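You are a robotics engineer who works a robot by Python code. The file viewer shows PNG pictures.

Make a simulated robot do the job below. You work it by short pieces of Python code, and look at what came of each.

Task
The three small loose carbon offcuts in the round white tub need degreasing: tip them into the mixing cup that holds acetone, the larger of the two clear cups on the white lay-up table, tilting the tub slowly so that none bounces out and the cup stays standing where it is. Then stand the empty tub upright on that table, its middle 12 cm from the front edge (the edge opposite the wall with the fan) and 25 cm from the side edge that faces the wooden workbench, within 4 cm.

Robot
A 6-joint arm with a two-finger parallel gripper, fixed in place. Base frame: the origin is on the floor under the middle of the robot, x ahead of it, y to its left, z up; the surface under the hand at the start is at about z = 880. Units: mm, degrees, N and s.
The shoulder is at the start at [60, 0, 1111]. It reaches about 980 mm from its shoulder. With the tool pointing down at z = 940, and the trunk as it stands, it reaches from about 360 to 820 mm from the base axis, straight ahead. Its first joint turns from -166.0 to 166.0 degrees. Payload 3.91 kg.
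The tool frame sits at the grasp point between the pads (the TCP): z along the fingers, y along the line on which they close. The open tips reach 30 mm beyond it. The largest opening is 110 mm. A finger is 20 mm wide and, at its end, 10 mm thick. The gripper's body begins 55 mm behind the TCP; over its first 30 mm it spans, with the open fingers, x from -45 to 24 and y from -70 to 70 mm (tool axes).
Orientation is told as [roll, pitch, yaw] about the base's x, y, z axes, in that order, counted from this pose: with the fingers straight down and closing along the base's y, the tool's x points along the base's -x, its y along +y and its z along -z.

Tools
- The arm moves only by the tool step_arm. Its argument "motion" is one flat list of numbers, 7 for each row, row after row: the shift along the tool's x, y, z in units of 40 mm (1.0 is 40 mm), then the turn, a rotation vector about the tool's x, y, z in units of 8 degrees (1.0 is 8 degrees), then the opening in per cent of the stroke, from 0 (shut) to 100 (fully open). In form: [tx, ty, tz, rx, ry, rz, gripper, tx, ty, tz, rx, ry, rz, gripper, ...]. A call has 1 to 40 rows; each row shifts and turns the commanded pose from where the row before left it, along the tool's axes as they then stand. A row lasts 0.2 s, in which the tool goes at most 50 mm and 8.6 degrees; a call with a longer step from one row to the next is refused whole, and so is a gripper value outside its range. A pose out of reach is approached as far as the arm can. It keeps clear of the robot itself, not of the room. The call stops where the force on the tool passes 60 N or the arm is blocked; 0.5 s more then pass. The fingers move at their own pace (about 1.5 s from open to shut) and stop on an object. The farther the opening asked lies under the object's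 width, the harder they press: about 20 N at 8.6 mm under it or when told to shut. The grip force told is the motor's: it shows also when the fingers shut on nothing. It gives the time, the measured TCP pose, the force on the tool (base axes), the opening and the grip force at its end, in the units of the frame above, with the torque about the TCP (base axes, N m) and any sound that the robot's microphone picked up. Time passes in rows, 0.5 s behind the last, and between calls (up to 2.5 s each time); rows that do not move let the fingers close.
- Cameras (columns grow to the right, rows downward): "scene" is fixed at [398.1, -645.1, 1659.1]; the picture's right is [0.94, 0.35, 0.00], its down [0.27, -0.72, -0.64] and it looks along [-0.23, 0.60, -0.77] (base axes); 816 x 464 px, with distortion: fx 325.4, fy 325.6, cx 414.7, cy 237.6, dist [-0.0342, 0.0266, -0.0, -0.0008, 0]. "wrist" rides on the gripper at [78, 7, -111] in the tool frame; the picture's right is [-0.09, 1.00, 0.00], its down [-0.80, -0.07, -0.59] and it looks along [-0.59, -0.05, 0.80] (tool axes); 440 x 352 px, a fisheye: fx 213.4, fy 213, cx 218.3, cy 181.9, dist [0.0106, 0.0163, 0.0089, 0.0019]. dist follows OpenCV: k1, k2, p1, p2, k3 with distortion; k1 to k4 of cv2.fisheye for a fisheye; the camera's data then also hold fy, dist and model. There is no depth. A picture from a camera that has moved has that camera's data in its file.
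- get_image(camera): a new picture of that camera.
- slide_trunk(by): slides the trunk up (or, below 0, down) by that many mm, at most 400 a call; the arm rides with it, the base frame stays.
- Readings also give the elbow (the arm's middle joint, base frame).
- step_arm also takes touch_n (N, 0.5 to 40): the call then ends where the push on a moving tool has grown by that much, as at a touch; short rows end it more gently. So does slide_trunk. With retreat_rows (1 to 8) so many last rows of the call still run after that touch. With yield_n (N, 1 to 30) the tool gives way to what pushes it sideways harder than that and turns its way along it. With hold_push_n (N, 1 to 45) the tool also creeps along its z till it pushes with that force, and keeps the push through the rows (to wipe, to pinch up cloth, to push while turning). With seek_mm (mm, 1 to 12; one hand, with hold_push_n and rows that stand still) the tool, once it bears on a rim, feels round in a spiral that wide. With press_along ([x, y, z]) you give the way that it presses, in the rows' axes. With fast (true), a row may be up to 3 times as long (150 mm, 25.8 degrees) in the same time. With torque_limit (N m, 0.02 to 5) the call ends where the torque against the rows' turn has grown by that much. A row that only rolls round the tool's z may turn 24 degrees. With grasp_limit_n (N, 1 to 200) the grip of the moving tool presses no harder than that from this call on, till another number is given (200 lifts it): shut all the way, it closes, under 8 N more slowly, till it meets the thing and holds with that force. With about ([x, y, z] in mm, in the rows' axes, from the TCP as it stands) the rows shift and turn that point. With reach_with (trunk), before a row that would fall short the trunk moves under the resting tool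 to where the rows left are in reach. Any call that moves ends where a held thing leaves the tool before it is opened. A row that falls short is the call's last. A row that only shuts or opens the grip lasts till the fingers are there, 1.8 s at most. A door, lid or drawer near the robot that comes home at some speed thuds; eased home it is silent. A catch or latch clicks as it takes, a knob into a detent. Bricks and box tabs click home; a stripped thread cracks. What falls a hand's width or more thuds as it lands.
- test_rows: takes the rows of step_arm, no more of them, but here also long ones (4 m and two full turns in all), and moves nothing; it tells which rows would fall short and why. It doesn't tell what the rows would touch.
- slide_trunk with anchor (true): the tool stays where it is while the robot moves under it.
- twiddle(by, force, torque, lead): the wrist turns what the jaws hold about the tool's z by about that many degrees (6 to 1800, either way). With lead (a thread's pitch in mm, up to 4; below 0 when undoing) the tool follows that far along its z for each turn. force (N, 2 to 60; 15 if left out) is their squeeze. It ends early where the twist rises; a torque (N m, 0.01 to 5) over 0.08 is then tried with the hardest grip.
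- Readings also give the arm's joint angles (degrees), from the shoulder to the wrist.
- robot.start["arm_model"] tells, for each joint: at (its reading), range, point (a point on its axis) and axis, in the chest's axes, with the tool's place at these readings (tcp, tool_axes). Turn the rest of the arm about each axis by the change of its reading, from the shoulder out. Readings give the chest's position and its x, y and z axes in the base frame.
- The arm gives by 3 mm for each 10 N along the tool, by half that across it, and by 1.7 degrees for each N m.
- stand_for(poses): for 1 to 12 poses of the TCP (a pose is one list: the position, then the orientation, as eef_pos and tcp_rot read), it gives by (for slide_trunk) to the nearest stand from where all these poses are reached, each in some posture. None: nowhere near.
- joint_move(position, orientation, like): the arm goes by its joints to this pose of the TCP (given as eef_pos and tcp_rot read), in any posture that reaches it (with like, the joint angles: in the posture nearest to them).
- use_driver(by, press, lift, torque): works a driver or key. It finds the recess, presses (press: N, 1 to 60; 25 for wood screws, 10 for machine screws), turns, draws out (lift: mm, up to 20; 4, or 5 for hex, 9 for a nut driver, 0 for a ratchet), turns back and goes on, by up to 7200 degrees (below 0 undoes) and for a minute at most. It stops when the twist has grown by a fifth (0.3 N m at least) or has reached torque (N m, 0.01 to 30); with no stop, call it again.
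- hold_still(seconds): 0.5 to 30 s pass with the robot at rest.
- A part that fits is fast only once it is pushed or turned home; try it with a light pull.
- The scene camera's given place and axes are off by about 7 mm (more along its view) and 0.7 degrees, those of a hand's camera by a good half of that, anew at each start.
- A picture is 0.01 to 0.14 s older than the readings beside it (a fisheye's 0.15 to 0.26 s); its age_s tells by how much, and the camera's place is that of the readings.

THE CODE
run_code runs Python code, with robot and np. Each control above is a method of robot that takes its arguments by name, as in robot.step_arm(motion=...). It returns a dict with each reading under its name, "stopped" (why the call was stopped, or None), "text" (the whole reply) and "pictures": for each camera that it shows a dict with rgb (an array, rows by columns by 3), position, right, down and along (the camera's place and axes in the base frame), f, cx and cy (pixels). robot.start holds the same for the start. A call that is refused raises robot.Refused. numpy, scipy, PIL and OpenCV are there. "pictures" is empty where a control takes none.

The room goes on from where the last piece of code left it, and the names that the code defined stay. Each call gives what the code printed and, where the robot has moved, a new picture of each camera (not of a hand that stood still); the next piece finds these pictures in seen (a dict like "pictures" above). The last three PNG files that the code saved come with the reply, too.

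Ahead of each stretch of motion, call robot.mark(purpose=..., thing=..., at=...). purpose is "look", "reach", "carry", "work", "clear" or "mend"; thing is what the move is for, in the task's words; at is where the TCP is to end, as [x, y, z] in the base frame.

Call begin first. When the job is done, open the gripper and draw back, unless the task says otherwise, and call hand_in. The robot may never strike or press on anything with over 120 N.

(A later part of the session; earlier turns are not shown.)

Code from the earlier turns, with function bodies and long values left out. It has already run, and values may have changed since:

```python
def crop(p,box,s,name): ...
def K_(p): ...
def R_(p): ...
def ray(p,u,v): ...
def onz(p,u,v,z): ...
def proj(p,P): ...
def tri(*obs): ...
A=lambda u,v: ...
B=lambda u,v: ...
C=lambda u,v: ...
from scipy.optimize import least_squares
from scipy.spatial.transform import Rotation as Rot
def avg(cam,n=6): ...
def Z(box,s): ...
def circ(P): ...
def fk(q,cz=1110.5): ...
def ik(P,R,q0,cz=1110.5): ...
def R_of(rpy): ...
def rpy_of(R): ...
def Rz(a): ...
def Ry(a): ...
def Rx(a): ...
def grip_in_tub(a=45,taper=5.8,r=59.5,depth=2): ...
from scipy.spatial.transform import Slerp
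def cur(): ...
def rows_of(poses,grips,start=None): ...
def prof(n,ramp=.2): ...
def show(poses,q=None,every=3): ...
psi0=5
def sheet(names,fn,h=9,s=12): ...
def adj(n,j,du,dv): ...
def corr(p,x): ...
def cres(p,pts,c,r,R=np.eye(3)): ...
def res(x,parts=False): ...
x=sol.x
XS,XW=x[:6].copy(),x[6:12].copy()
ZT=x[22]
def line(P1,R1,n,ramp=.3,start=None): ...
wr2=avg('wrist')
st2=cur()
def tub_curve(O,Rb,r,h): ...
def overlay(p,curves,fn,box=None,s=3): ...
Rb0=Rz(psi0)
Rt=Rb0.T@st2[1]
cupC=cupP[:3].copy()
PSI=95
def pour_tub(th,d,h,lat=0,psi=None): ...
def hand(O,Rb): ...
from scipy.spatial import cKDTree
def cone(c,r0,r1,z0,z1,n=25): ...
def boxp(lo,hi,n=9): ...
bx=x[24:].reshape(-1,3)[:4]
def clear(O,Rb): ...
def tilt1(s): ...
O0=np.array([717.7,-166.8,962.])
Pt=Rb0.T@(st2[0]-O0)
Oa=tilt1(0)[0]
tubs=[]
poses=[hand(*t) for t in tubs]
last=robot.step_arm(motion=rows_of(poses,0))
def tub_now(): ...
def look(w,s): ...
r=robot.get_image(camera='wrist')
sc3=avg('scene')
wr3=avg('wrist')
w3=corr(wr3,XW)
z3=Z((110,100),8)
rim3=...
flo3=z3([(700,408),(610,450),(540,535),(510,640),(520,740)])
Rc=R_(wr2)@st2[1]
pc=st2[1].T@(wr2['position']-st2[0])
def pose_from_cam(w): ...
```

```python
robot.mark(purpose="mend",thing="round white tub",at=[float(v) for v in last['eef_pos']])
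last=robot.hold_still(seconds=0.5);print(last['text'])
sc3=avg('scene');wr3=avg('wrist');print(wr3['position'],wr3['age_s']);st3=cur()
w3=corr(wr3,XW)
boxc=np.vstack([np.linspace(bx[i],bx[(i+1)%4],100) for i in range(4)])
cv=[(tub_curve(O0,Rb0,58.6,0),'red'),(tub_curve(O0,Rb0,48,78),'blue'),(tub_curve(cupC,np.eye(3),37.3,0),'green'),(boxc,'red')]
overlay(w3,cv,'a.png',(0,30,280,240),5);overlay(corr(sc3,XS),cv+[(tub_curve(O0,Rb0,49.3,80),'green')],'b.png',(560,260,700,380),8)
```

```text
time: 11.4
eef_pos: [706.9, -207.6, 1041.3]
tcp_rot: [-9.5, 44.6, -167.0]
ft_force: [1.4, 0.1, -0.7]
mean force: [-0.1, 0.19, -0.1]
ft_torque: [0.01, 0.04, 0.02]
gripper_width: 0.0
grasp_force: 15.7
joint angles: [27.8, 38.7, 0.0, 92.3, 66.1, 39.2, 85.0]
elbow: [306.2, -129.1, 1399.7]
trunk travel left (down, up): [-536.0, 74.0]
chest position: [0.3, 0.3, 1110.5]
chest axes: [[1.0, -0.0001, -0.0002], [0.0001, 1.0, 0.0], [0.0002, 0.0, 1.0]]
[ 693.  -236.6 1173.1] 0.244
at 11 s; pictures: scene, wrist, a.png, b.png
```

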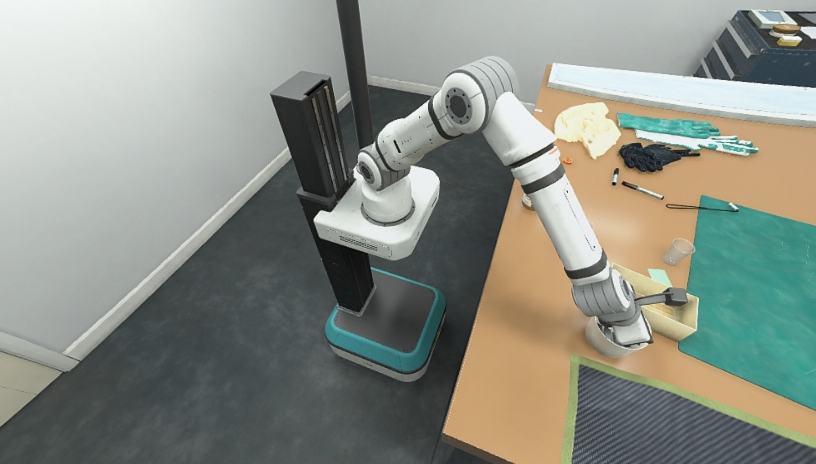

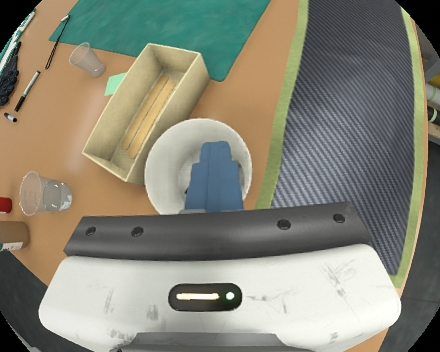

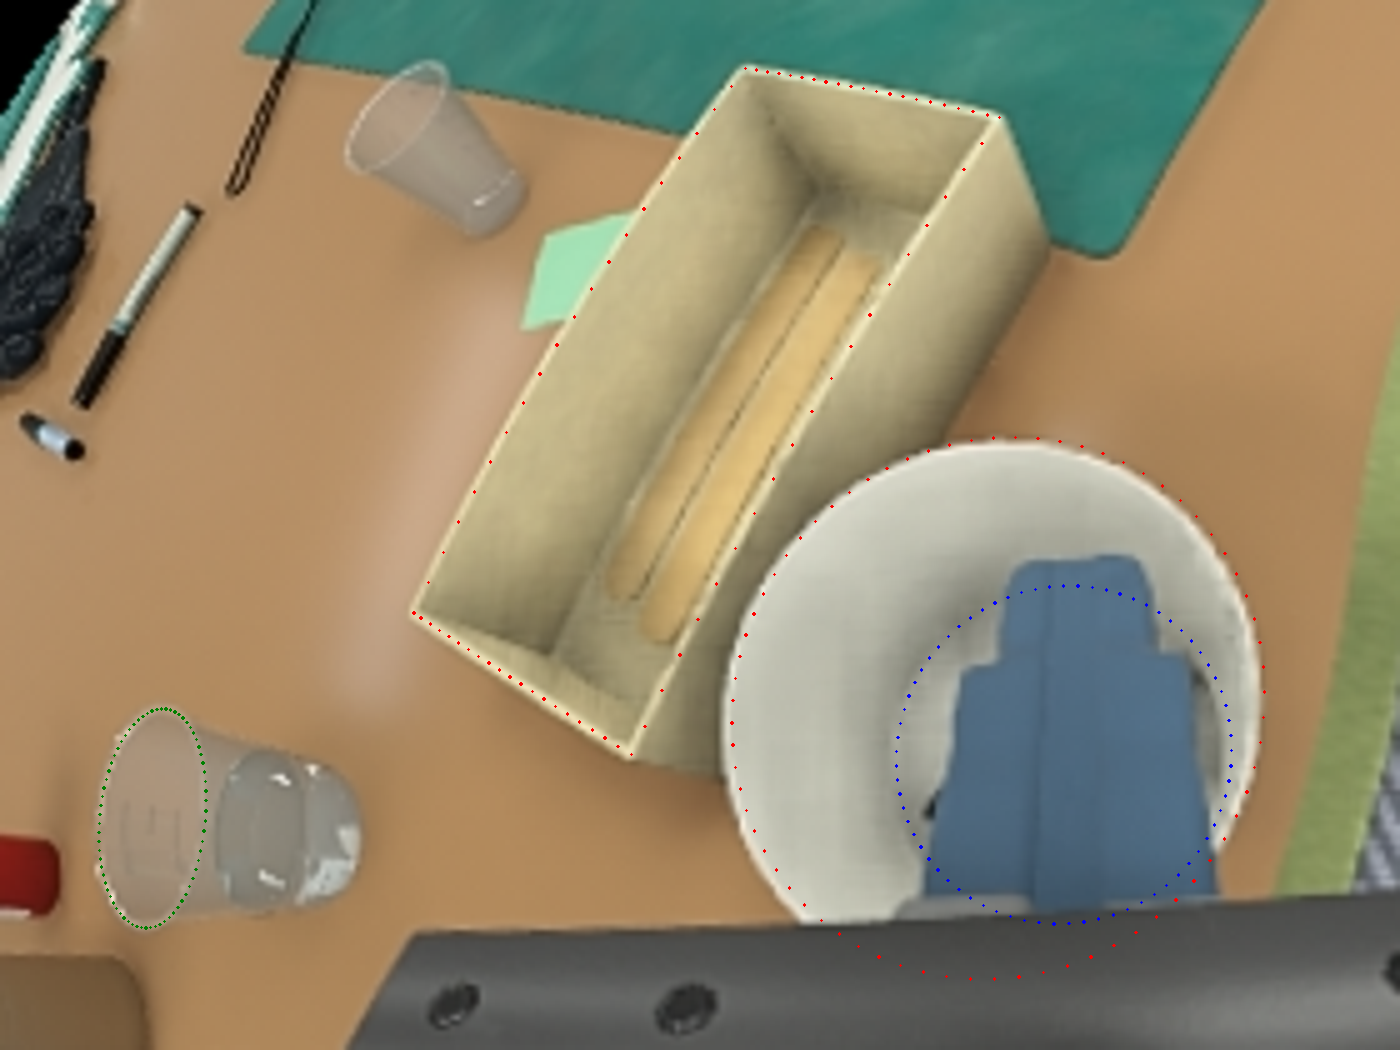

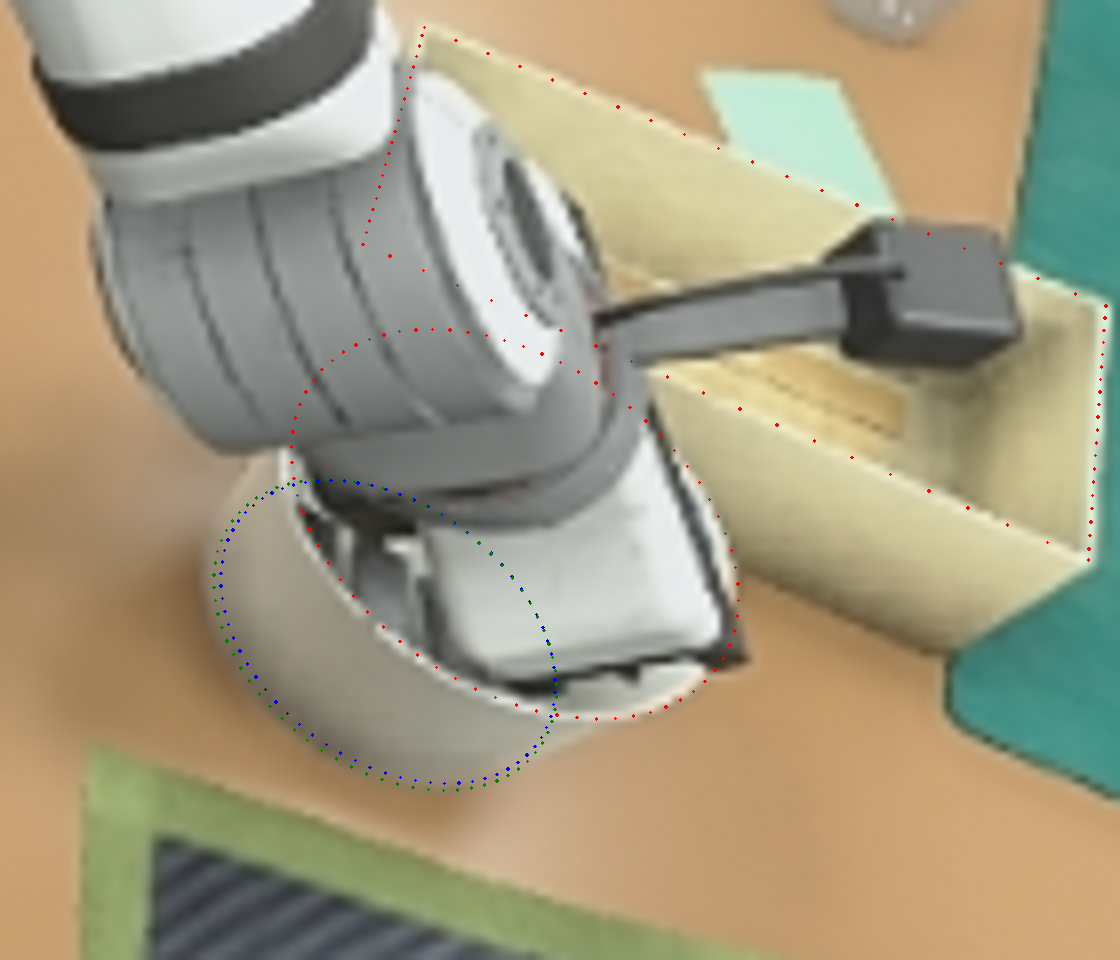

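```python
rim3=Z((0,30),5)([(808,920),(752,840),(725,730),(742,610),(800,520),(900,457),(1010,441),(1110,462),(1195,525),(1245,610),(1258,700),(1243,790)])
cfit=circ([onz(w3,*q,962) for q in rim3]);print(cfit)
O0=np.array([cfit[0],cfit[1],962.])
psi0=175;Rb0=Rz(psi0)   # lip at azimuth 175, grip on the opposite wall
def newgrip(lean=7): return Ry(-lean)@np.array([[0,-1,0],[-1,0,0],[0,0,-1.]])
Rt=newgrip();dep=22;Pt=np.array([-(58.6-.6-dep*np.tan(np.radians(7))),0,-dep])
Pg,Rg=hand(O0,Rb0);print(Pg,Rg,rpy_of(Rg),ik(Pg,Rg,[12,60,0,40,0,80,80]))
handpts=np.vstack([boxp([-10,-20,-55],[10,20,30]),boxp([-48,-75,-130],[28,75,-55]),boxp([55,-18,-140],[105,32,-90]),boxp([-55,-55,-260],[55,55,-130])])
print(clear(O0,Rb0))
for psi in (205,215,225,235):
    q=[-10,50,0,60,0,80,70];print('psi',psi)
    for th,d,h in ((0,-50,92),(30,-35,55),(60,-20,22),(75,-20,16),(90,-20,12),(105,-20,10),(120,-20,10),(135,-20,10)):
        t=pour_tub(th,d,h,0,psi);q,e=ik(*hand(*t),q);print(th,hand(*t)[0].round(),q.round(),round(e,1),clear(*t))
```

```text
[ 716.96 -164.89   59.11    0.74]
[ 772.05 -169.71  940.  ] [[ 0.09  0.99 -0.12]
 [ 1.   -0.09  0.01]
 [ 0.   -0.12 -0.99]] [ -7.   0. -95.] (array([13.15, 70.83,  0.  , 34.74, -1.  , 81.37, 82.07]), np.float64(5.62345124281924e-13))
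{'cup': (201, 217), 'box': (20, 50), 'bottles': (378, 393), 'cup2': (291, 229), 'table': (-1, 26)}
psi 205
0 [ 757.  184. 1031.] [-15.  63.   0.  36.  -1.  88.  80.] 0.0 {'cup': (23, 110), 'box': (97, 162), 'bottles': (153, 198), 'cup2': (109, 95), 'table': (91, 117)}
30 [ 740.  175. 1054.] [-13.  40.   0.  80.   8.  38.  73.] 0.0 {'cup': (29, 114), 'box': (100, 148), 'bottles': (138, 164), 'cup2': (104, 117), 'table': (69, 137)}
60 [ 696.  155. 1071.] [-10.  28.   0. 110. -49. -16. 129.] 0.0 {'cup': (11, 82), 'box': (92, 128), 'bottles': (121, 117), 'cup2': (134, 169), 'table': (69, 155)}
75 [ 673.  144. 1082.] [ -8.  27.   0. 121. -26. -38. 105.] 0.0 {'cup': (11, 71), 'box': (93, 125), 'bottles': (115, 95), 'cup2': (150, 193), 'table': (84, 151)}
90 [ 647.  132. 1087.] [ -6.  29.   0. 128. -21. -62.  98.] 0.0 {'cup': (12, 57), 'box': (94, 124), 'bottles': (107, 73), 'cup2': (160, 217), 'table': (90, 138)}
105 [ 619.  119. 1087.] [ -5.  36.   0. 133. -20. -87.  94.] 0.0 {'cup': (14, 42), 'box': (95, 123), 'bottles': (98, 52), 'cup2': (171, 242), 'table': (88, 113)}
120 [ 592.  107. 1081.] [  -4.   45.    0.  133.  -20. -111.   91.] 0.0 {'cup': (15, 26), 'box': (96, 121), 'bottles': (90, 39), 'cup2': (186, 267), 'table': (89, 47)}
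135 [ 568.   95. 1067.] [  -4.   54.    0.  129.  -22. -131.   88.] 0.0 {'cup': (14, 13), 'box': (96, 119), 'bottles': (84, 41), 'cup2': (205, 289), 'table': (89, -18)}
psi 215
0 [ 743.  208. 1031.] [-18.  61.   0.  41.  -2.  85.  73.] 0.0 {'cup': (23, 110), 'box': (113, 180), 'bottles': (139, 184), 'cup2': (118, 113), 'table': (91, 117)}
30 [ 727.  197. 1054.] [-14.  39.   0.  81.  13.  39.  61.] 0.0 {'cup': (29, 114), 'box': (115, 155), 'bottles': (125, 154), 'cup2': (112, 131), 'table': (69, 137)}
60 [ 687.  169. 1071.] [ -9.  28.   0. 110. 110.  22. -38.] 0.0 {'cup': (11, 82), 'box': (100, 127), 'bottles': (110, 109), 'cup2': (134, 176), 'table': (69, 155)}
75 [ 667.  155. 1082.] [ -6.  28.   0. 119. 136.  41. -66.] 0.0 {'cup': (11, 71), 'box': (98, 122), 'bottles': (104, 93), 'cup2': (147, 197), 'table': (84, 151)}
90 [ 643.  138. 1087.] [ -3.  30.   0. 126. 144.  63. -76.] 0.0 {'cup': (12, 57), 'box': (96, 117), 'bottles': (98, 77), 'cup2': (159, 219), 'table': (90, 138)}
105 [ 618.  121. 1087.] [ -1.  37.   0. 130. 146.  87. -82.] 0.0 {'cup': (14, 42), 'box': (95, 114), 'bottles': (93, 64), 'cup2': (172, 243), 'table': (88, 113)}
120 [ 594.  104. 1081.] [  1.  45.   0. 130. 145. 109. -87.] 0.0 {'cup': (15, 26), 'box': (94, 111), 'bottles': (89, 61), 'cup2': (188, 266), 'table': (89, 47)}
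135 [ 572.   88. 1067.] [  1.  55.   0. 126. 144. 129. -91.] 0.0 {'cup': (14, 13), 'box': (93, 108), 'bottles': (86, 67), 'cup2': (206, 287), 'table': (89, -18)}
psi 225
0 [ 725.  230. 1031.] [-20.  58.   0.  47.  -3.  82.  66.] 0.0 {'cup': (23, 110), 'box': (128, 196), 'bottles': (124, 169), 'cup2': (130, 137), 'table': (91, 117)}
30 [ 711.  217. 1054.] [-15.  38.   0.  82.  18.  40.  48.] 0.0 {'cup': (29, 114), 'box': (127, 162), 'bottles': (112, 144), 'cup2': (124, 152), 'table': (69, 137)}
60 [ 677.  182. 1071.] [ -8.  29.   0. 108.  97.  29. -33.] 0.0 {'cup': (11, 82), 'box': (107, 128), 'bottles': (99, 105), 'cup2': (139, 187), 'table': (69, 155)}
75 [ 659.  164. 1082.] [ -4.  29.   0. 117. 121.  45. -59.] 0.0 {'cup': (11, 71), 'box': (104, 119), 'bottles': (95, 94), 'cup2': (149, 204), 'table': (84, 151)}
90 [ 638.  144. 1087.] [  0.  32.   0. 123. 130.  66. -71.] 0.0 {'cup': (12, 57), 'box': (100, 112), 'bottles': (92, 85), 'cup2': (161, 224), 'table': (90, 138)}
105 [ 617.  122. 1087.] [  3.  38.   0. 126. 133.  87. -78.] 0.0 {'cup': (14, 42), 'box': (97, 106), 'bottles': (90, 82), 'cup2': (175, 245), 'table': (88, 113)}
120 [ 596.  101. 1081.] [  5.  46.   0. 126. 133. 108. -83.] 0.0 {'cup': (15, 26), 'box': (95, 102), 'bottles': (89, 85), 'cup2': (191, 266), 'table': (89, 47)}
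135 [ 577.   82. 1067.] [  5.  55.   0. 122. 132. 126. -88.] 0.0 {'cup': (14, 13), 'box': (92, 98), 'bottles': (90, 93), 'cup2': (208, 278), 'table': (89, -18)}
psi 235
0 [ 703.  249. 1031.] [-22.  54.   0.  54.  -4.  78.  58.] 0.0 {'cup': (23, 110), 'box': (141, 207), 'bottles': (107, 154), 'cup2': (146, 166), 'table': (91, 117)}
30 [ 692.  233. 1054.] [-16.  38.   0.  84.  22.  42.  37.] 0.0 {'cup': (29, 114), 'box': (138, 171), 'bottles': (98, 131), 'cup2': (141, 178), 'table': (69, 137)}
60 [ 664.  193. 1071.] [ -7.  30.   0. 107.  88.  37. -31.] 0.0 {'cup': (11, 82), 'box': (115, 130), 'bottles': (89, 104), 'cup2': (150, 201), 'table': (69, 155)}
75 [ 649.  172. 1082.] [ -2.  30.   0. 114. 108.  51. -53.] 0.0 {'cup': (11, 71), 'box': (110, 119), 'bottles': (88, 100), 'cup2': (158, 215), 'table': (84, 151)}
90 [ 633.  149. 1087.] [  2.  34.   0. 119. 117.  69. -66.] 0.0 {'cup': (12, 57), 'box': (106, 109), 'bottles': (88, 98), 'cup2': (168, 231), 'table': (90, 138)}
105 [ 615.  124. 1087.] [  6.  39.   0. 121. 120.  88. -73.] 0.0 {'cup': (14, 42), 'box': (101, 100), 'bottles': (89, 102), 'cup2': (181, 249), 'table': (88, 113)}
120 [ 598.   99. 1081.] [  7.  47.   0. 121. 121. 107. -79.] 0.0 {'cup': (15, 26), 'box': (97, 94), 'bottles': (91, 109), 'cup2': (195, 266), 'table': (89, 47)}
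135 [ 583.   77. 1067.] [  7.  56.   0. 117. 122. 125. -83.] 0.0 {'cup': (14, 13), 'box': (91, 89), 'bottles': (94, 118), 'cup2': (211, 268), 'table': (89, -18)}
at 11 s; pictures: none, as the robot has not moved
```

```python
PSI=230
P0,R0=cur();sl=Slerp([0,1],Rot.from_matrix([R0,Rg]))
n=20
sa=np.r_[prof(14,.25),np.ones(n-14)];sb=np.r_[np.zeros(n-10),prof(10,.35)]
Ppre=Pg-Rg[:,2]*80
poses=[(P0+(Ppre-P0)*a+(Pg-Ppre)*b,sl(min(a,1)).as_matrix()) for a,b in zip(sa,sb)]
g=list(np.interp(np.arange(n),[0,7,15,n-1],[6,32,32,20]))
tt=cKDTree(O0+cone([0,0],49.5,59,-81,0,60))
dmin=[]
for (p,r),gg in zip(poses,g):
    w=gg*.55;f=np.vstack([boxp([-10,w,-55],[10,w+14,30]),boxp([-10,-w-14,-55],[10,-w,30]),handpts[729:]])
    dmin.append(round(tt.query(p+f@r.T)[0].min()))
print(dmin);show(poses,every=2)
m=rows_of(poses+[poses[-1]]*3,g+[0,0,0]);t=robot.test_rows(motion=m)['text'];print(t)
if min(dmin)>=7 and 'every row is in reach' in t:
    robot.mark(purpose="mend",thing="round white tub",at=[float(v) for v in Pg])
    last=robot.step_arm(motion=m);print(last['text']);print(Pg,rpy_of(Rg))
    sc4=avg('scene');wr4=avg('wrist');st4=cur()
    cv=[(tub_curve(O0,Rb0,58.8,0),'red'),(tub_curve(O0,Rb0,48,78),'blue')]
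    overlay(corr(wr4,XW),cv,'a.png',(0,60,300,300),4);overlay(corr(sc4,XS),cv,'b.png',(560,240,720,380),7)
```

```text
[50, 48, 46, 44, 41, 39, 37, 34, 32, 31, 30, 27, 20, 17, 17, 17, 15, 13, 11, 10]
0 [ 707.41 -207.35 1041.15] [27.81 38.82  0.   91.92 65.19 39.46 85.5 ] 0.0
2 [ 715.93 -203.13 1038.66] [26.71 40.97  0.   86.05 53.36 43.39 90.27] 0.0
4 [ 730.12 -196.11 1034.51] [24.38 45.2   0.   75.5  37.29 51.82 94.6 ] 0.0
6 [ 744.38 -189.05 1030.34] [21.56 50.36  0.   63.82 24.64 61.87 95.07] 0.0
8 [ 758.64 -182.   1026.17] [18.43 56.65  0.   50.6  14.15 72.98 92.42] 0.0
10 [ 772.72 -174.97 1021.15] [15.15 64.93  0.   34.17  4.79 85.39 87.  ] 0.0
12 [ 779.38 -170.63 1004.1 ] [13.18 71.85  0.   22.71 -0.66 92.25 82.26] 0.0
14 [ 776.9  -170.13  979.64] [13.1  70.92  0.   28.41 -0.98 87.62 82.01] 0.0
16 [ 773.92 -169.87  955.33] [13.13 70.66  0.   32.71 -0.99 83.58 82.05] 0.0
18 [ 772.15 -169.71  940.84] [13.15 70.82  0.   34.64 -1.   81.49 82.06] 0.0
19 [ 772.05 -169.71  940.  ] [13.15 70.83  0.   34.74 -1.   81.37 82.07] 0.0
rows 23 max step 12.3 mm 7.83 deg
every row is in reach
time: 16.7
eef_pos: [772.8, -168.8, 941.0]
tcp_rot: [-7.0, -0.1, -95.1]
ft_force: [-0.3, -0.6, 0.7]
mean force: [-0.01, 0.13, 0.56]
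ft_torque: [0.06, 0.04, 0.0]
gripper_width: 2.5
grasp_force: 19.9
joint angles: [13.1, 70.8, 0.0, 34.6, -1.0, 81.5, 82.3]
elbow: [439.8, -88.0, 1205.2]
joints allow a turn about the tool's z of: [90.0, -250.0]
trunk travel left (down, up): [-536.0, 74.0]
chest position: [0.4, 0.3, 1110.5]
chest axes: [[1.0, -0.0001, -0.0003], [0.0001, 1.0, 0.0], [0.0003, 0.0, 1.0]]
[ 772.05 -169.71  940.  ] [ -7.   0. -95.]
at 17 s; pictures: scene, wrist, a.png, b.png
```

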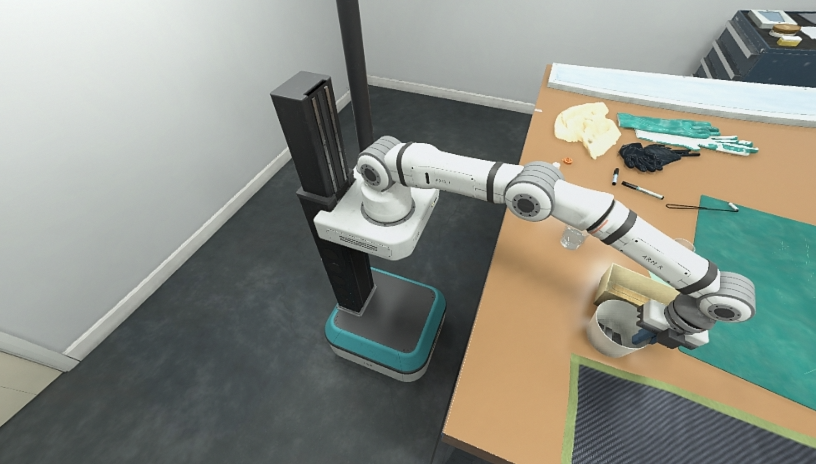

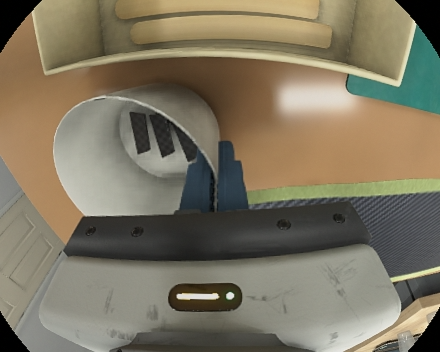

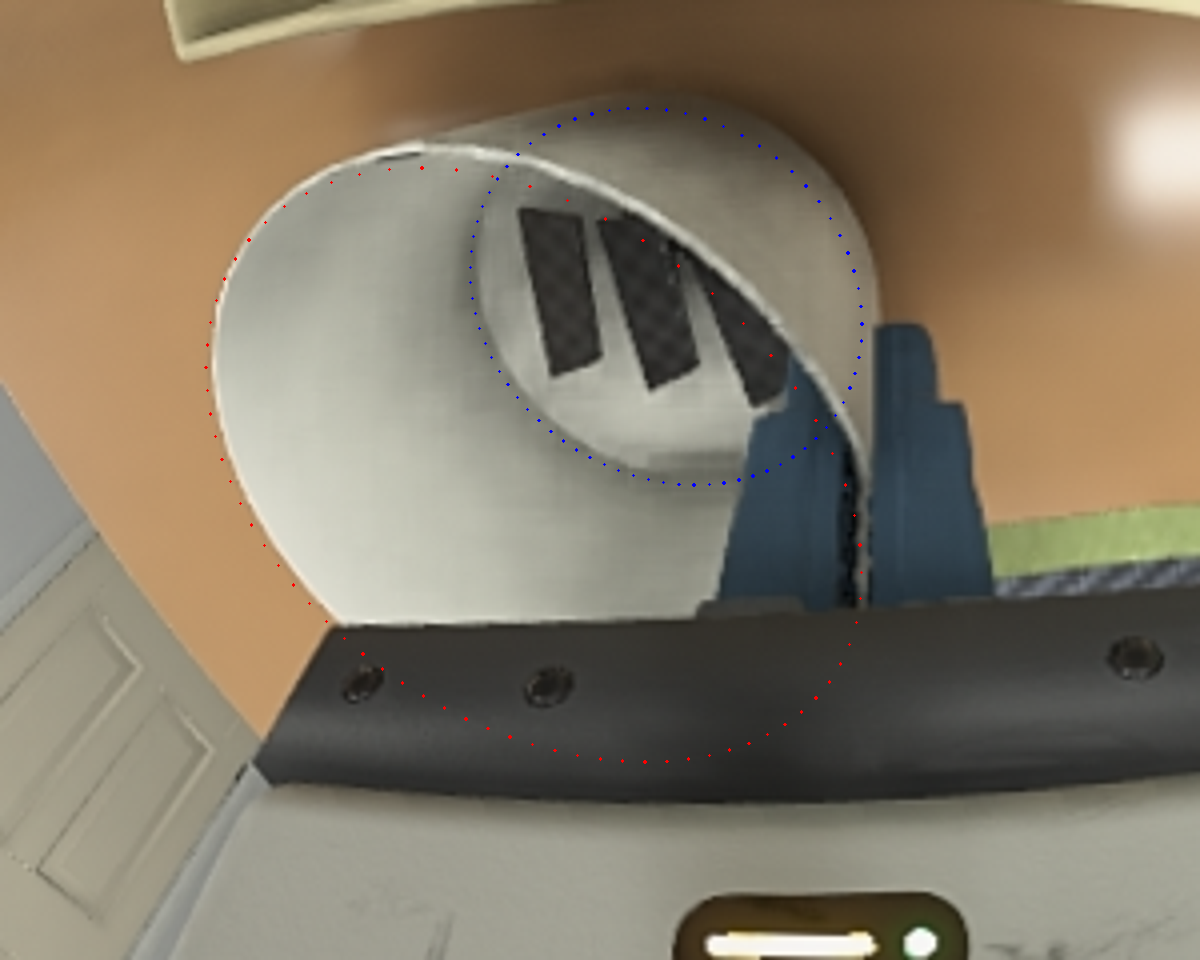

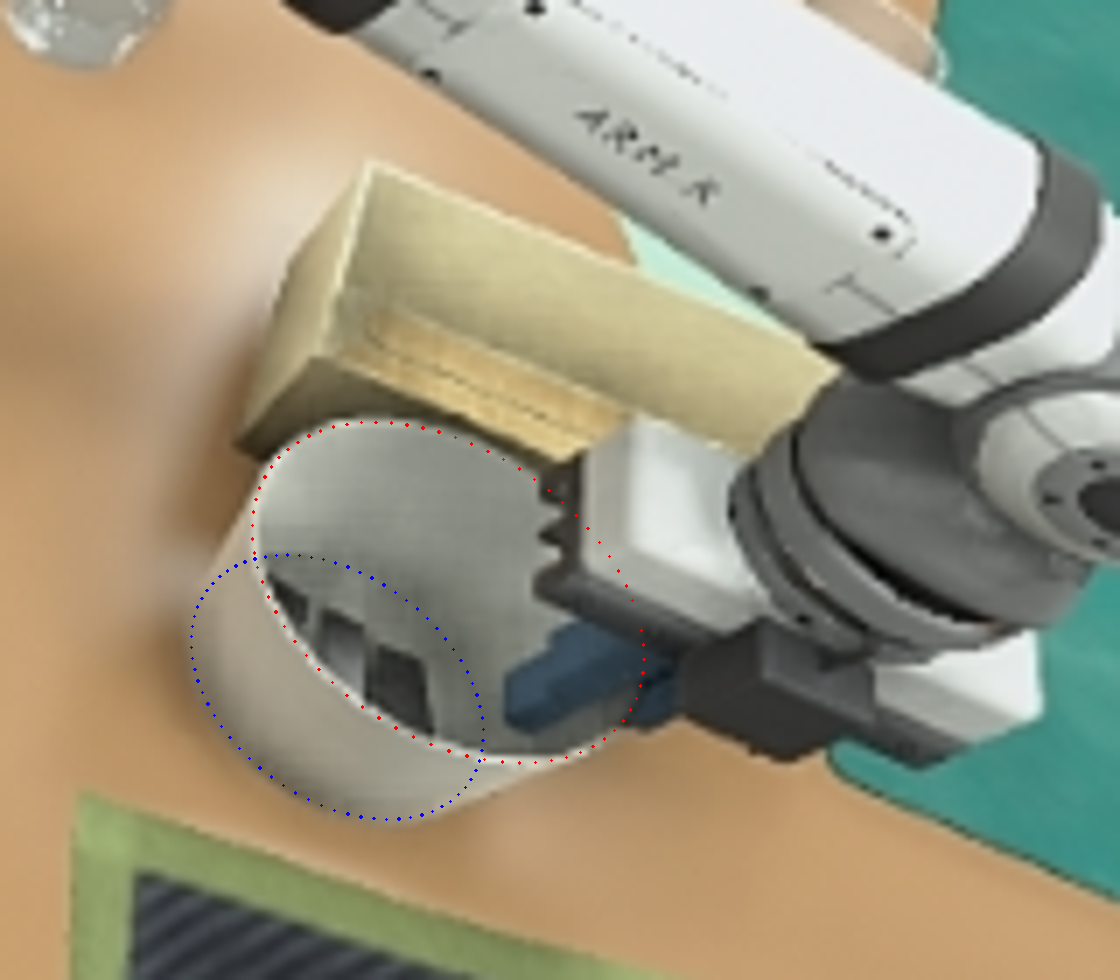

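```python
P0,R0=cur()
poses=line(P0+[-3,-1,25],R0,6)
robot.mark(purpose="carry",thing="round white tub with the carbon offcuts",at=[float(v) for v in poses[-1][0]])
last=robot.step_arm(motion=rows_of(poses+[poses[-1]]*2,0));print(last['text'])
sc5=avg('scene');wr5=avg('wrist');st5=cur()
d=st5[0]-st4[0]
cv=[(tub_curve(O0+d,Rb0,58.8,0),'red'),(tub_curve(O0+d,Rb0,48,78),'blue')]
overlay(corr(wr5,XW),cv,'a.png',(40,70,260,230),6);overlay(corr(sc5,XS),cv,'b.png',(560,240,720,380),7)
```

```text
rows 8 max step 6.0 mm 0.0 deg
time: 18.4
eef_pos: [768.9, -170.1, 965.5]
tcp_rot: [-6.9, -0.1, -95.1]
ft_force: [0.3, 0.0, -0.1]
mean force: [-0.55, 0.38, -0.47]
ft_torque: [-0.03, -0.03, 0.0]
gripper_width: 2.5
grasp_force: 20.2
joint angles: [13.2, 68.3, 0.0, 35.8, -1.1, 82.6, 82.1]
elbow: [436.5, -87.9, 1222.7]
joints allow a turn about the tool's z of: [90.0, -250.0]
trunk travel left (down, up): [-536.0, 74.0]
chest position: [0.4, 0.3, 1110.5]
chest axes: [[1.0, 0.0, -0.0003], [0.0, 1.0, 0.0], [0.0003, 0.0, 1.0]]
at 18 s; pictures: scene, wrist, a.png, b.png
```

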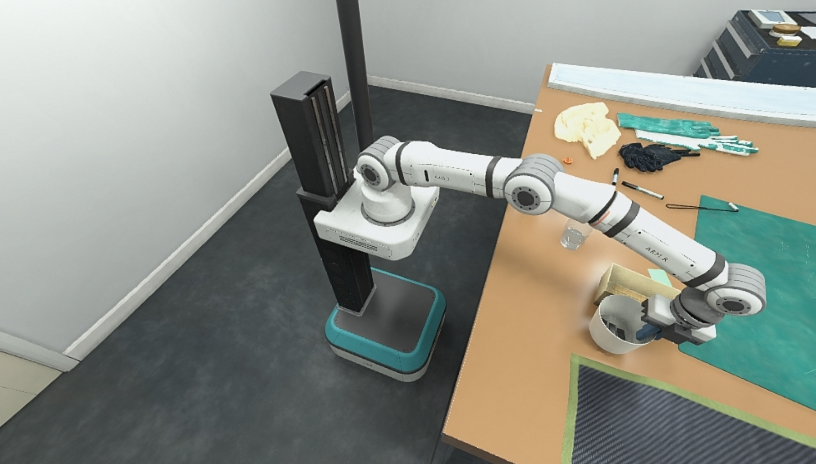

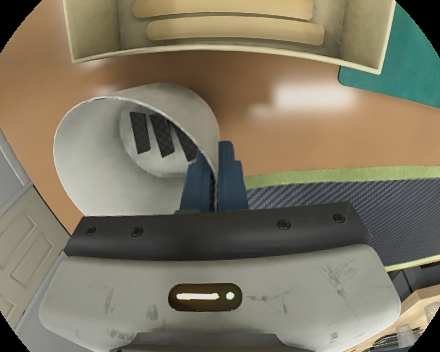

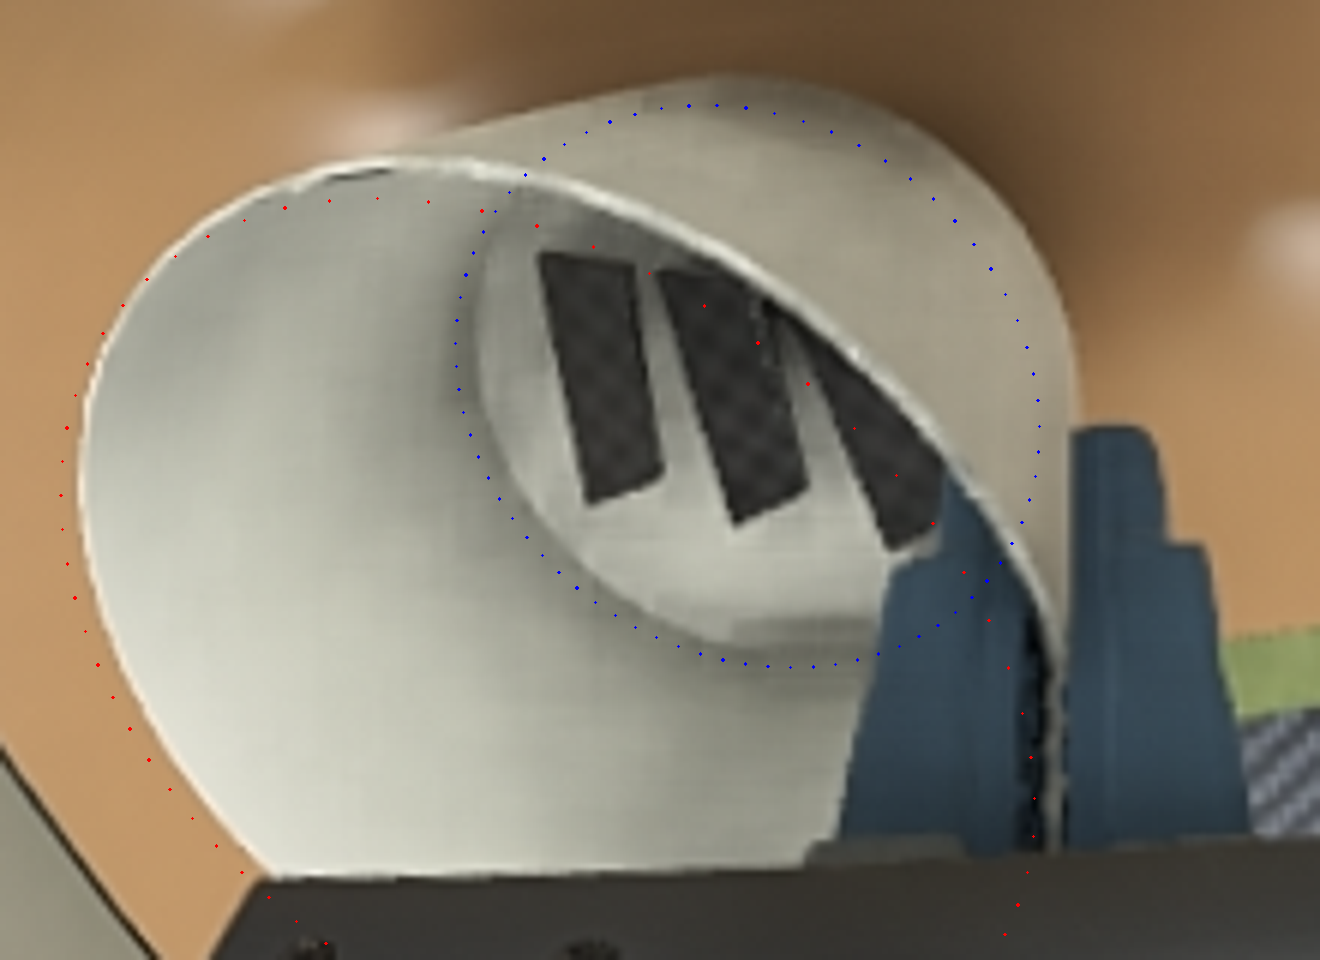

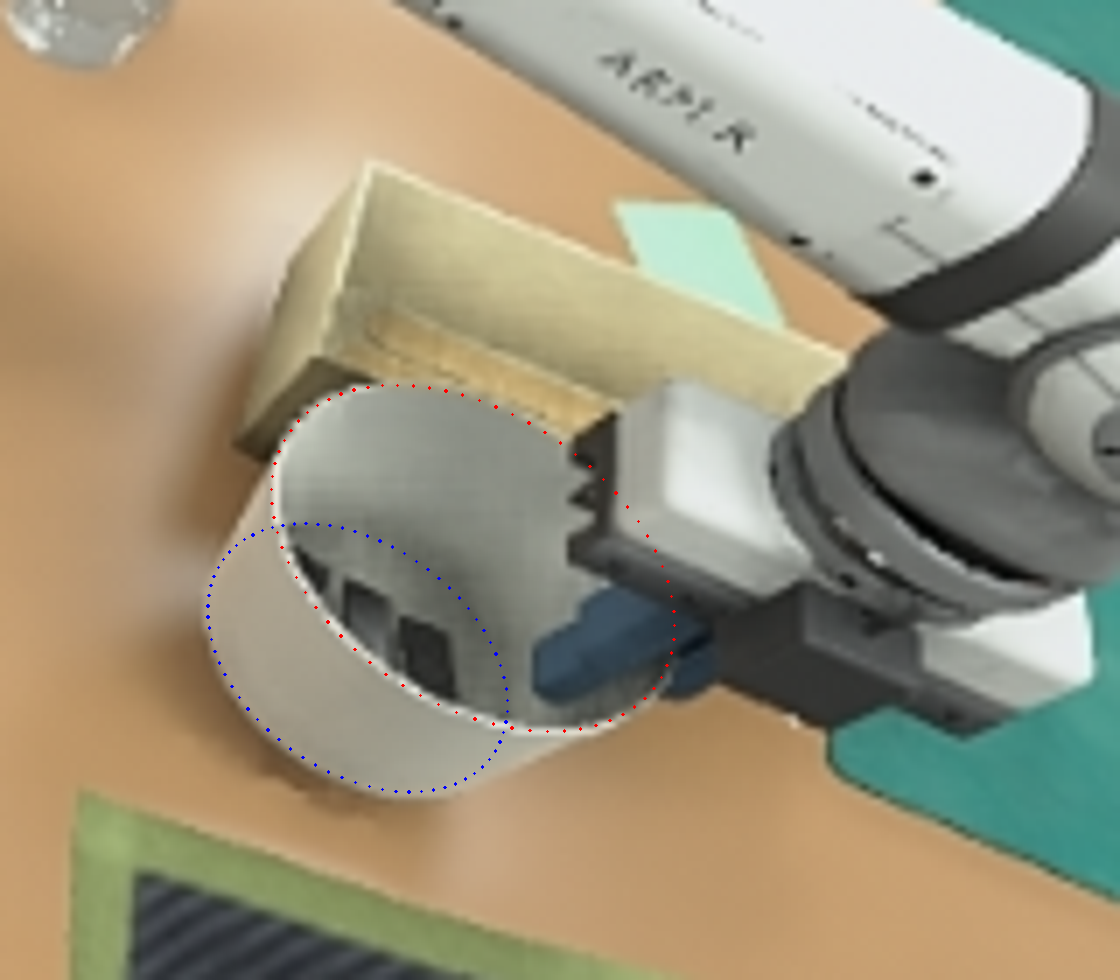

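```python
z5=Z((40,70),6)
rim5=z5([(265,872),(170,750),(110,620),(81,480),(95,370),(160,265),(270,192),(400,162),(530,178),(660,225),(770,292),(860,358),(950,455),(1010,540),(1050,630)])
bas5=z5([(680,78),(760,73),(850,92),(940,140),(1020,220),(1065,310)])
flo5=z5([(482,250),(476,340),(495,450),(545,545),(620,605),(730,645),(820,648)])
rim5s=Z((560,240),7)([(277,480),(300,425),(350,392),(420,386),(500,408),(560,445),(285,545),(330,615),(400,680),(480,720),(560,730),(630,715),(660,685)])
w5=corr(wr5,XW);s5=corr(sc5,XS)
def f(y):
    O=y[:3];Rb=Rot.from_rotvec(np.radians([y[3],y[4],0])).as_matrix()@Rb0
    return np.r_[cres(w5,rim5,O,y[5],Rb),cres(w5,bas5,O-Rb[:,2]*80.5,y[6],Rb),cres(w5,flo5,O-Rb[:,2]*78.5,y[6]-1.5,Rb)*.5,cres(s5,rim5s,O,y[5],Rb),(y[5]-58.8)*2,(y[6]-49.3)*.5]
so=least_squares(f,np.r_[O0+d,0,0,58.8,49.3]);y=so.x;print(y,O0+d,np.std(so.fun))
Oc=y[:3];Rbc=Rot.from_rotvec(np.radians([y[3],y[4],0])).as_matrix()@Rb0
Pt=Rbc.T@(st5[0]-Oc);Rt=Rbc.T@st5[1];print(Pt)
def tilt1(s): return pour_tub(62*s,-52+32*s,22+73*(1-s)**1.15)
Oa=tilt1(0)[0];tubs=[];sl=Slerp([0,1],Rot.from_matrix([Rbc,Rz(PSI)]))
for a in prof(24,.3):
    c1=Oc+[-25,-5,125];c2=Oa+[25,-200,15]
    tubs.append(((1-a)**3*Oc+3*a*(1-a)**2*c1+3*a*a*(1-a)*c2+a**3*Oa,sl(min(a,1)).as_matrix()))
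poses=[hand(*t) for t in tubs]
cl=[min(min(v) for v in clear(*t).values()) for t in tubs];print(cl);show(poses)
m=rows_of(poses,0);t=robot.test_rows(motion=m)['text'];print(t)
def look(w,s,wb=(0,60,260,280),sb=(510,130,710,290)):
    O,Rb=tub_now()
    cv=[(tub_curve(O,Rb,58.8,0),'red'),(tub_curve(O,Rb,48,78),'blue'),(tub_curve(cupC,np.eye(3),37.3,0),'green'),(tub_curve(cupC,np.eye(3),28,cupC[2]-ZT),'green')]
    overlay(corr(w,XW),cv,'a.png',wb,5);overlay(corr(s,XS),cv,'b.png',sb,6)
if min(cl)>=18 and 'every row is in reach' in t and np.std(so.fun)<1:
    robot.mark(purpose="carry",thing="round white tub with the carbon offcuts",at=[float(v) for v in poses[-1][0]])
    last=robot.step_arm(motion=m);print(last['text']);print(poses[-1][0],rpy_of(poses[-1][1]))
    sc6=avg('scene');wr6=avg('wrist');st6=cur();look(wr6,sc6)
```

```text
[ 716.46 -164.94  984.71   -0.22    0.18   59.02   50.34] [ 713.06 -166.19  986.5 ] 0.4523368459057845
[-52.74   0.49 -19.07]
[22, 24, 25, 26, 25, 22, 18, 21, 29, 35, 39, 41, 42, 41, 40, 31, 23, 20, 18, 16, 19, 24, 26, 26]
0 [ 768.82 -170.06  965.91] [13.21 68.21  0.   36.08 -1.09 82.54 82.05] 0.0
3 [ 765.4  -166.73  984.19] [12.94 65.96  0.   37.84 -1.38 82.98 79.48] 0.0
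6 [ 757.78 -142.54 1023.01] [10.98 60.54  0.   42.71 -2.07 83.34 73.32] 0.0
9 [ 751.13  -88.57 1047.62] [ 6.56 55.63  0.   48.59 -2.63 82.16 68.06] 0.0
12 [ 744.73  -12.17 1054.6 ] [ 0.17 52.6   0.   53.38 -2.97 80.23 64.79] 0.0
15 [ 736.04   81.53 1050.36] [-7.78 51.88  0.   55.44 -3.14 78.79 63.02] 0.0
18 [ 723.56  180.95 1041.82] [-16.16  53.57   0.    53.51  -3.18  78.96  62.16] 0.0
21 [ 714.94  234.22 1037.54] [-20.58  55.38   0.    50.64  -3.18  79.99  61.83] 0.0
23 [ 714.07  239.14 1037.19] [-20.98  55.58   0.    50.3   -3.18  80.12  61.79] 0.0
rows 24 max step 34.6 mm 3.27 deg
every row is in reach
at 18 s; pictures: scene, wrist
```

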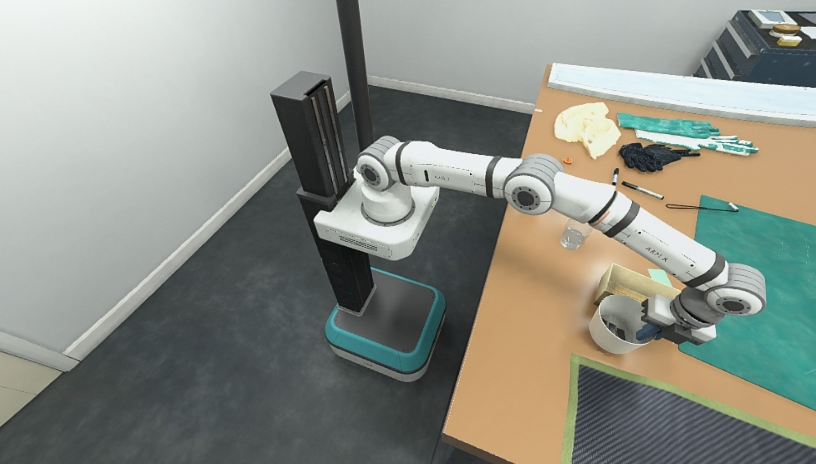

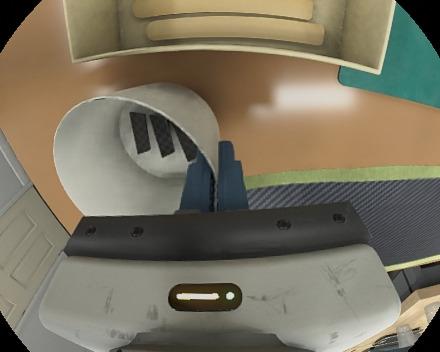

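```python
print('tips',proj(w5,st5[0]+np.array([[10,1.25,29],[10,1.25,-35]])@st5[1].T),z5([(1072,428),(1066,845)]))
print(res(x,True)['tips']/.7)
tubs=[]
for a in prof(24,.3):
    c1=Oc+[-25,-10,140];c2=Oa+[45,-150,45]
    tubs.append(((1-a)**3*Oc+3*a*(1-a)**2*c1+3*a*a*(1-a)*c2+a**3*Oa,sl(min(a,1)).as_matrix()))
poses=[hand(*t) for t in tubs]
cl=[min(min(v) for v in clear(*t).values()) for t in tubs];print(cl);show(poses)
m=rows_of(poses,0);t=robot.test_rows(motion=m)['text'];print(t)
if min(cl)>=20 and 'every row is in reach' in t:
    robot.mark(purpose="carry",thing="round white tub with the carbon offcuts",at=[float(v) for v in poses[-1][0]])
    last=robot.step_arm(motion=m);print(last['text']);print(poses[-1][0],rpy_of(poses[-1][1]))
    sc6=avg('scene');wr6=avg('wrist');st6=cur();look(wr6,sc6)
```

```text
tips [[213.2  138.55]
 [210.14 196.78]] [(218.25, 140.91666666666669), (217.25, 210.41666666666666)]
[-0.08 -0.48  0.39 -0.2  -0.06  0.03  0.14  0.22  2.74  0.17  2.92  1.19
  0.17  0.45  0.04  1.64 -2.56 -2.11 -2.48 -0.8  -4.83 -2.11]
[22, 24, 25, 26, 26, 22, 22, 32, 42, 49, 55, 58, 59, 58, 55, 44, 37, 31, 25, 23, 23, 25, 26, 26]
0 [ 768.82 -170.08  965.96] [13.22 68.21  0.   36.07 -1.09 82.55 82.04] 0.0
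3 [ 765.56 -167.04  986.59] [12.96 65.92  0.   37.53 -1.38 83.32 79.46] 0.0
6 [ 759.75 -139.54 1031.78] [10.72 60.64  0.   41.16 -2.03 84.81 73.52] 0.0
9 [ 756.54  -77.25 1062.29] [ 5.62 56.21  0.   45.18 -2.51 85.03 68.85] 0.0
12 [ 753.01    6.91 1071.9 ] [-1.36 53.93  0.   48.11 -2.78 84.23 66.09] 0.0
15 [ 744.6   102.16 1065.46] [-9.33 53.81  0.   49.35 -2.94 83.02 64.31] 0.0
18 [ 728.15  192.32 1049.07] [-16.93  54.95   0.    49.68  -3.08  81.44  62.78] 0.0
21 [ 715.4   235.37 1038.24] [-20.65  55.54   0.    50.22  -3.17  80.25  61.88] 0.0
23 [ 714.07  239.14 1037.19] [-20.98  55.58   0.    50.3   -3.18  80.12  61.79] 0.0
rows 24 max step 33.1 mm 3.27 deg
every row is in reach
time: 23.5
eef_pos: [714.9, 238.9, 1036.2]
tcp_rot: [-6.6, 0.1, -40.3]
ft_force: [-0.3, 0.3, 0.1]
ft_torque: [0.02, -0.05, -0.01]
gripper_width: 2.5
grasp_force: 20.3
joint angles: [-21.0, 55.5, 0.0, 50.5, -3.1, 79.8, 61.9]
elbow: [387.2, 126.5, 1308.4]
joints allow a turn about the tool's z of: [110.0, -230.0]
trunk travel left (down, up): [-536.0, 74.0]
chest position: [0.3, 0.5, 1110.5]
chest axes: [[1.0, 0.0, -0.0002], [0.0, 1.0, -0.0002], [0.0002, 0.0002, 1.0]]
[ 714.07  239.14 1037.19] [ -6.74   0.14 -40.1 ]
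at 23 s; pictures: scene, wrist, a.png, b.png
```

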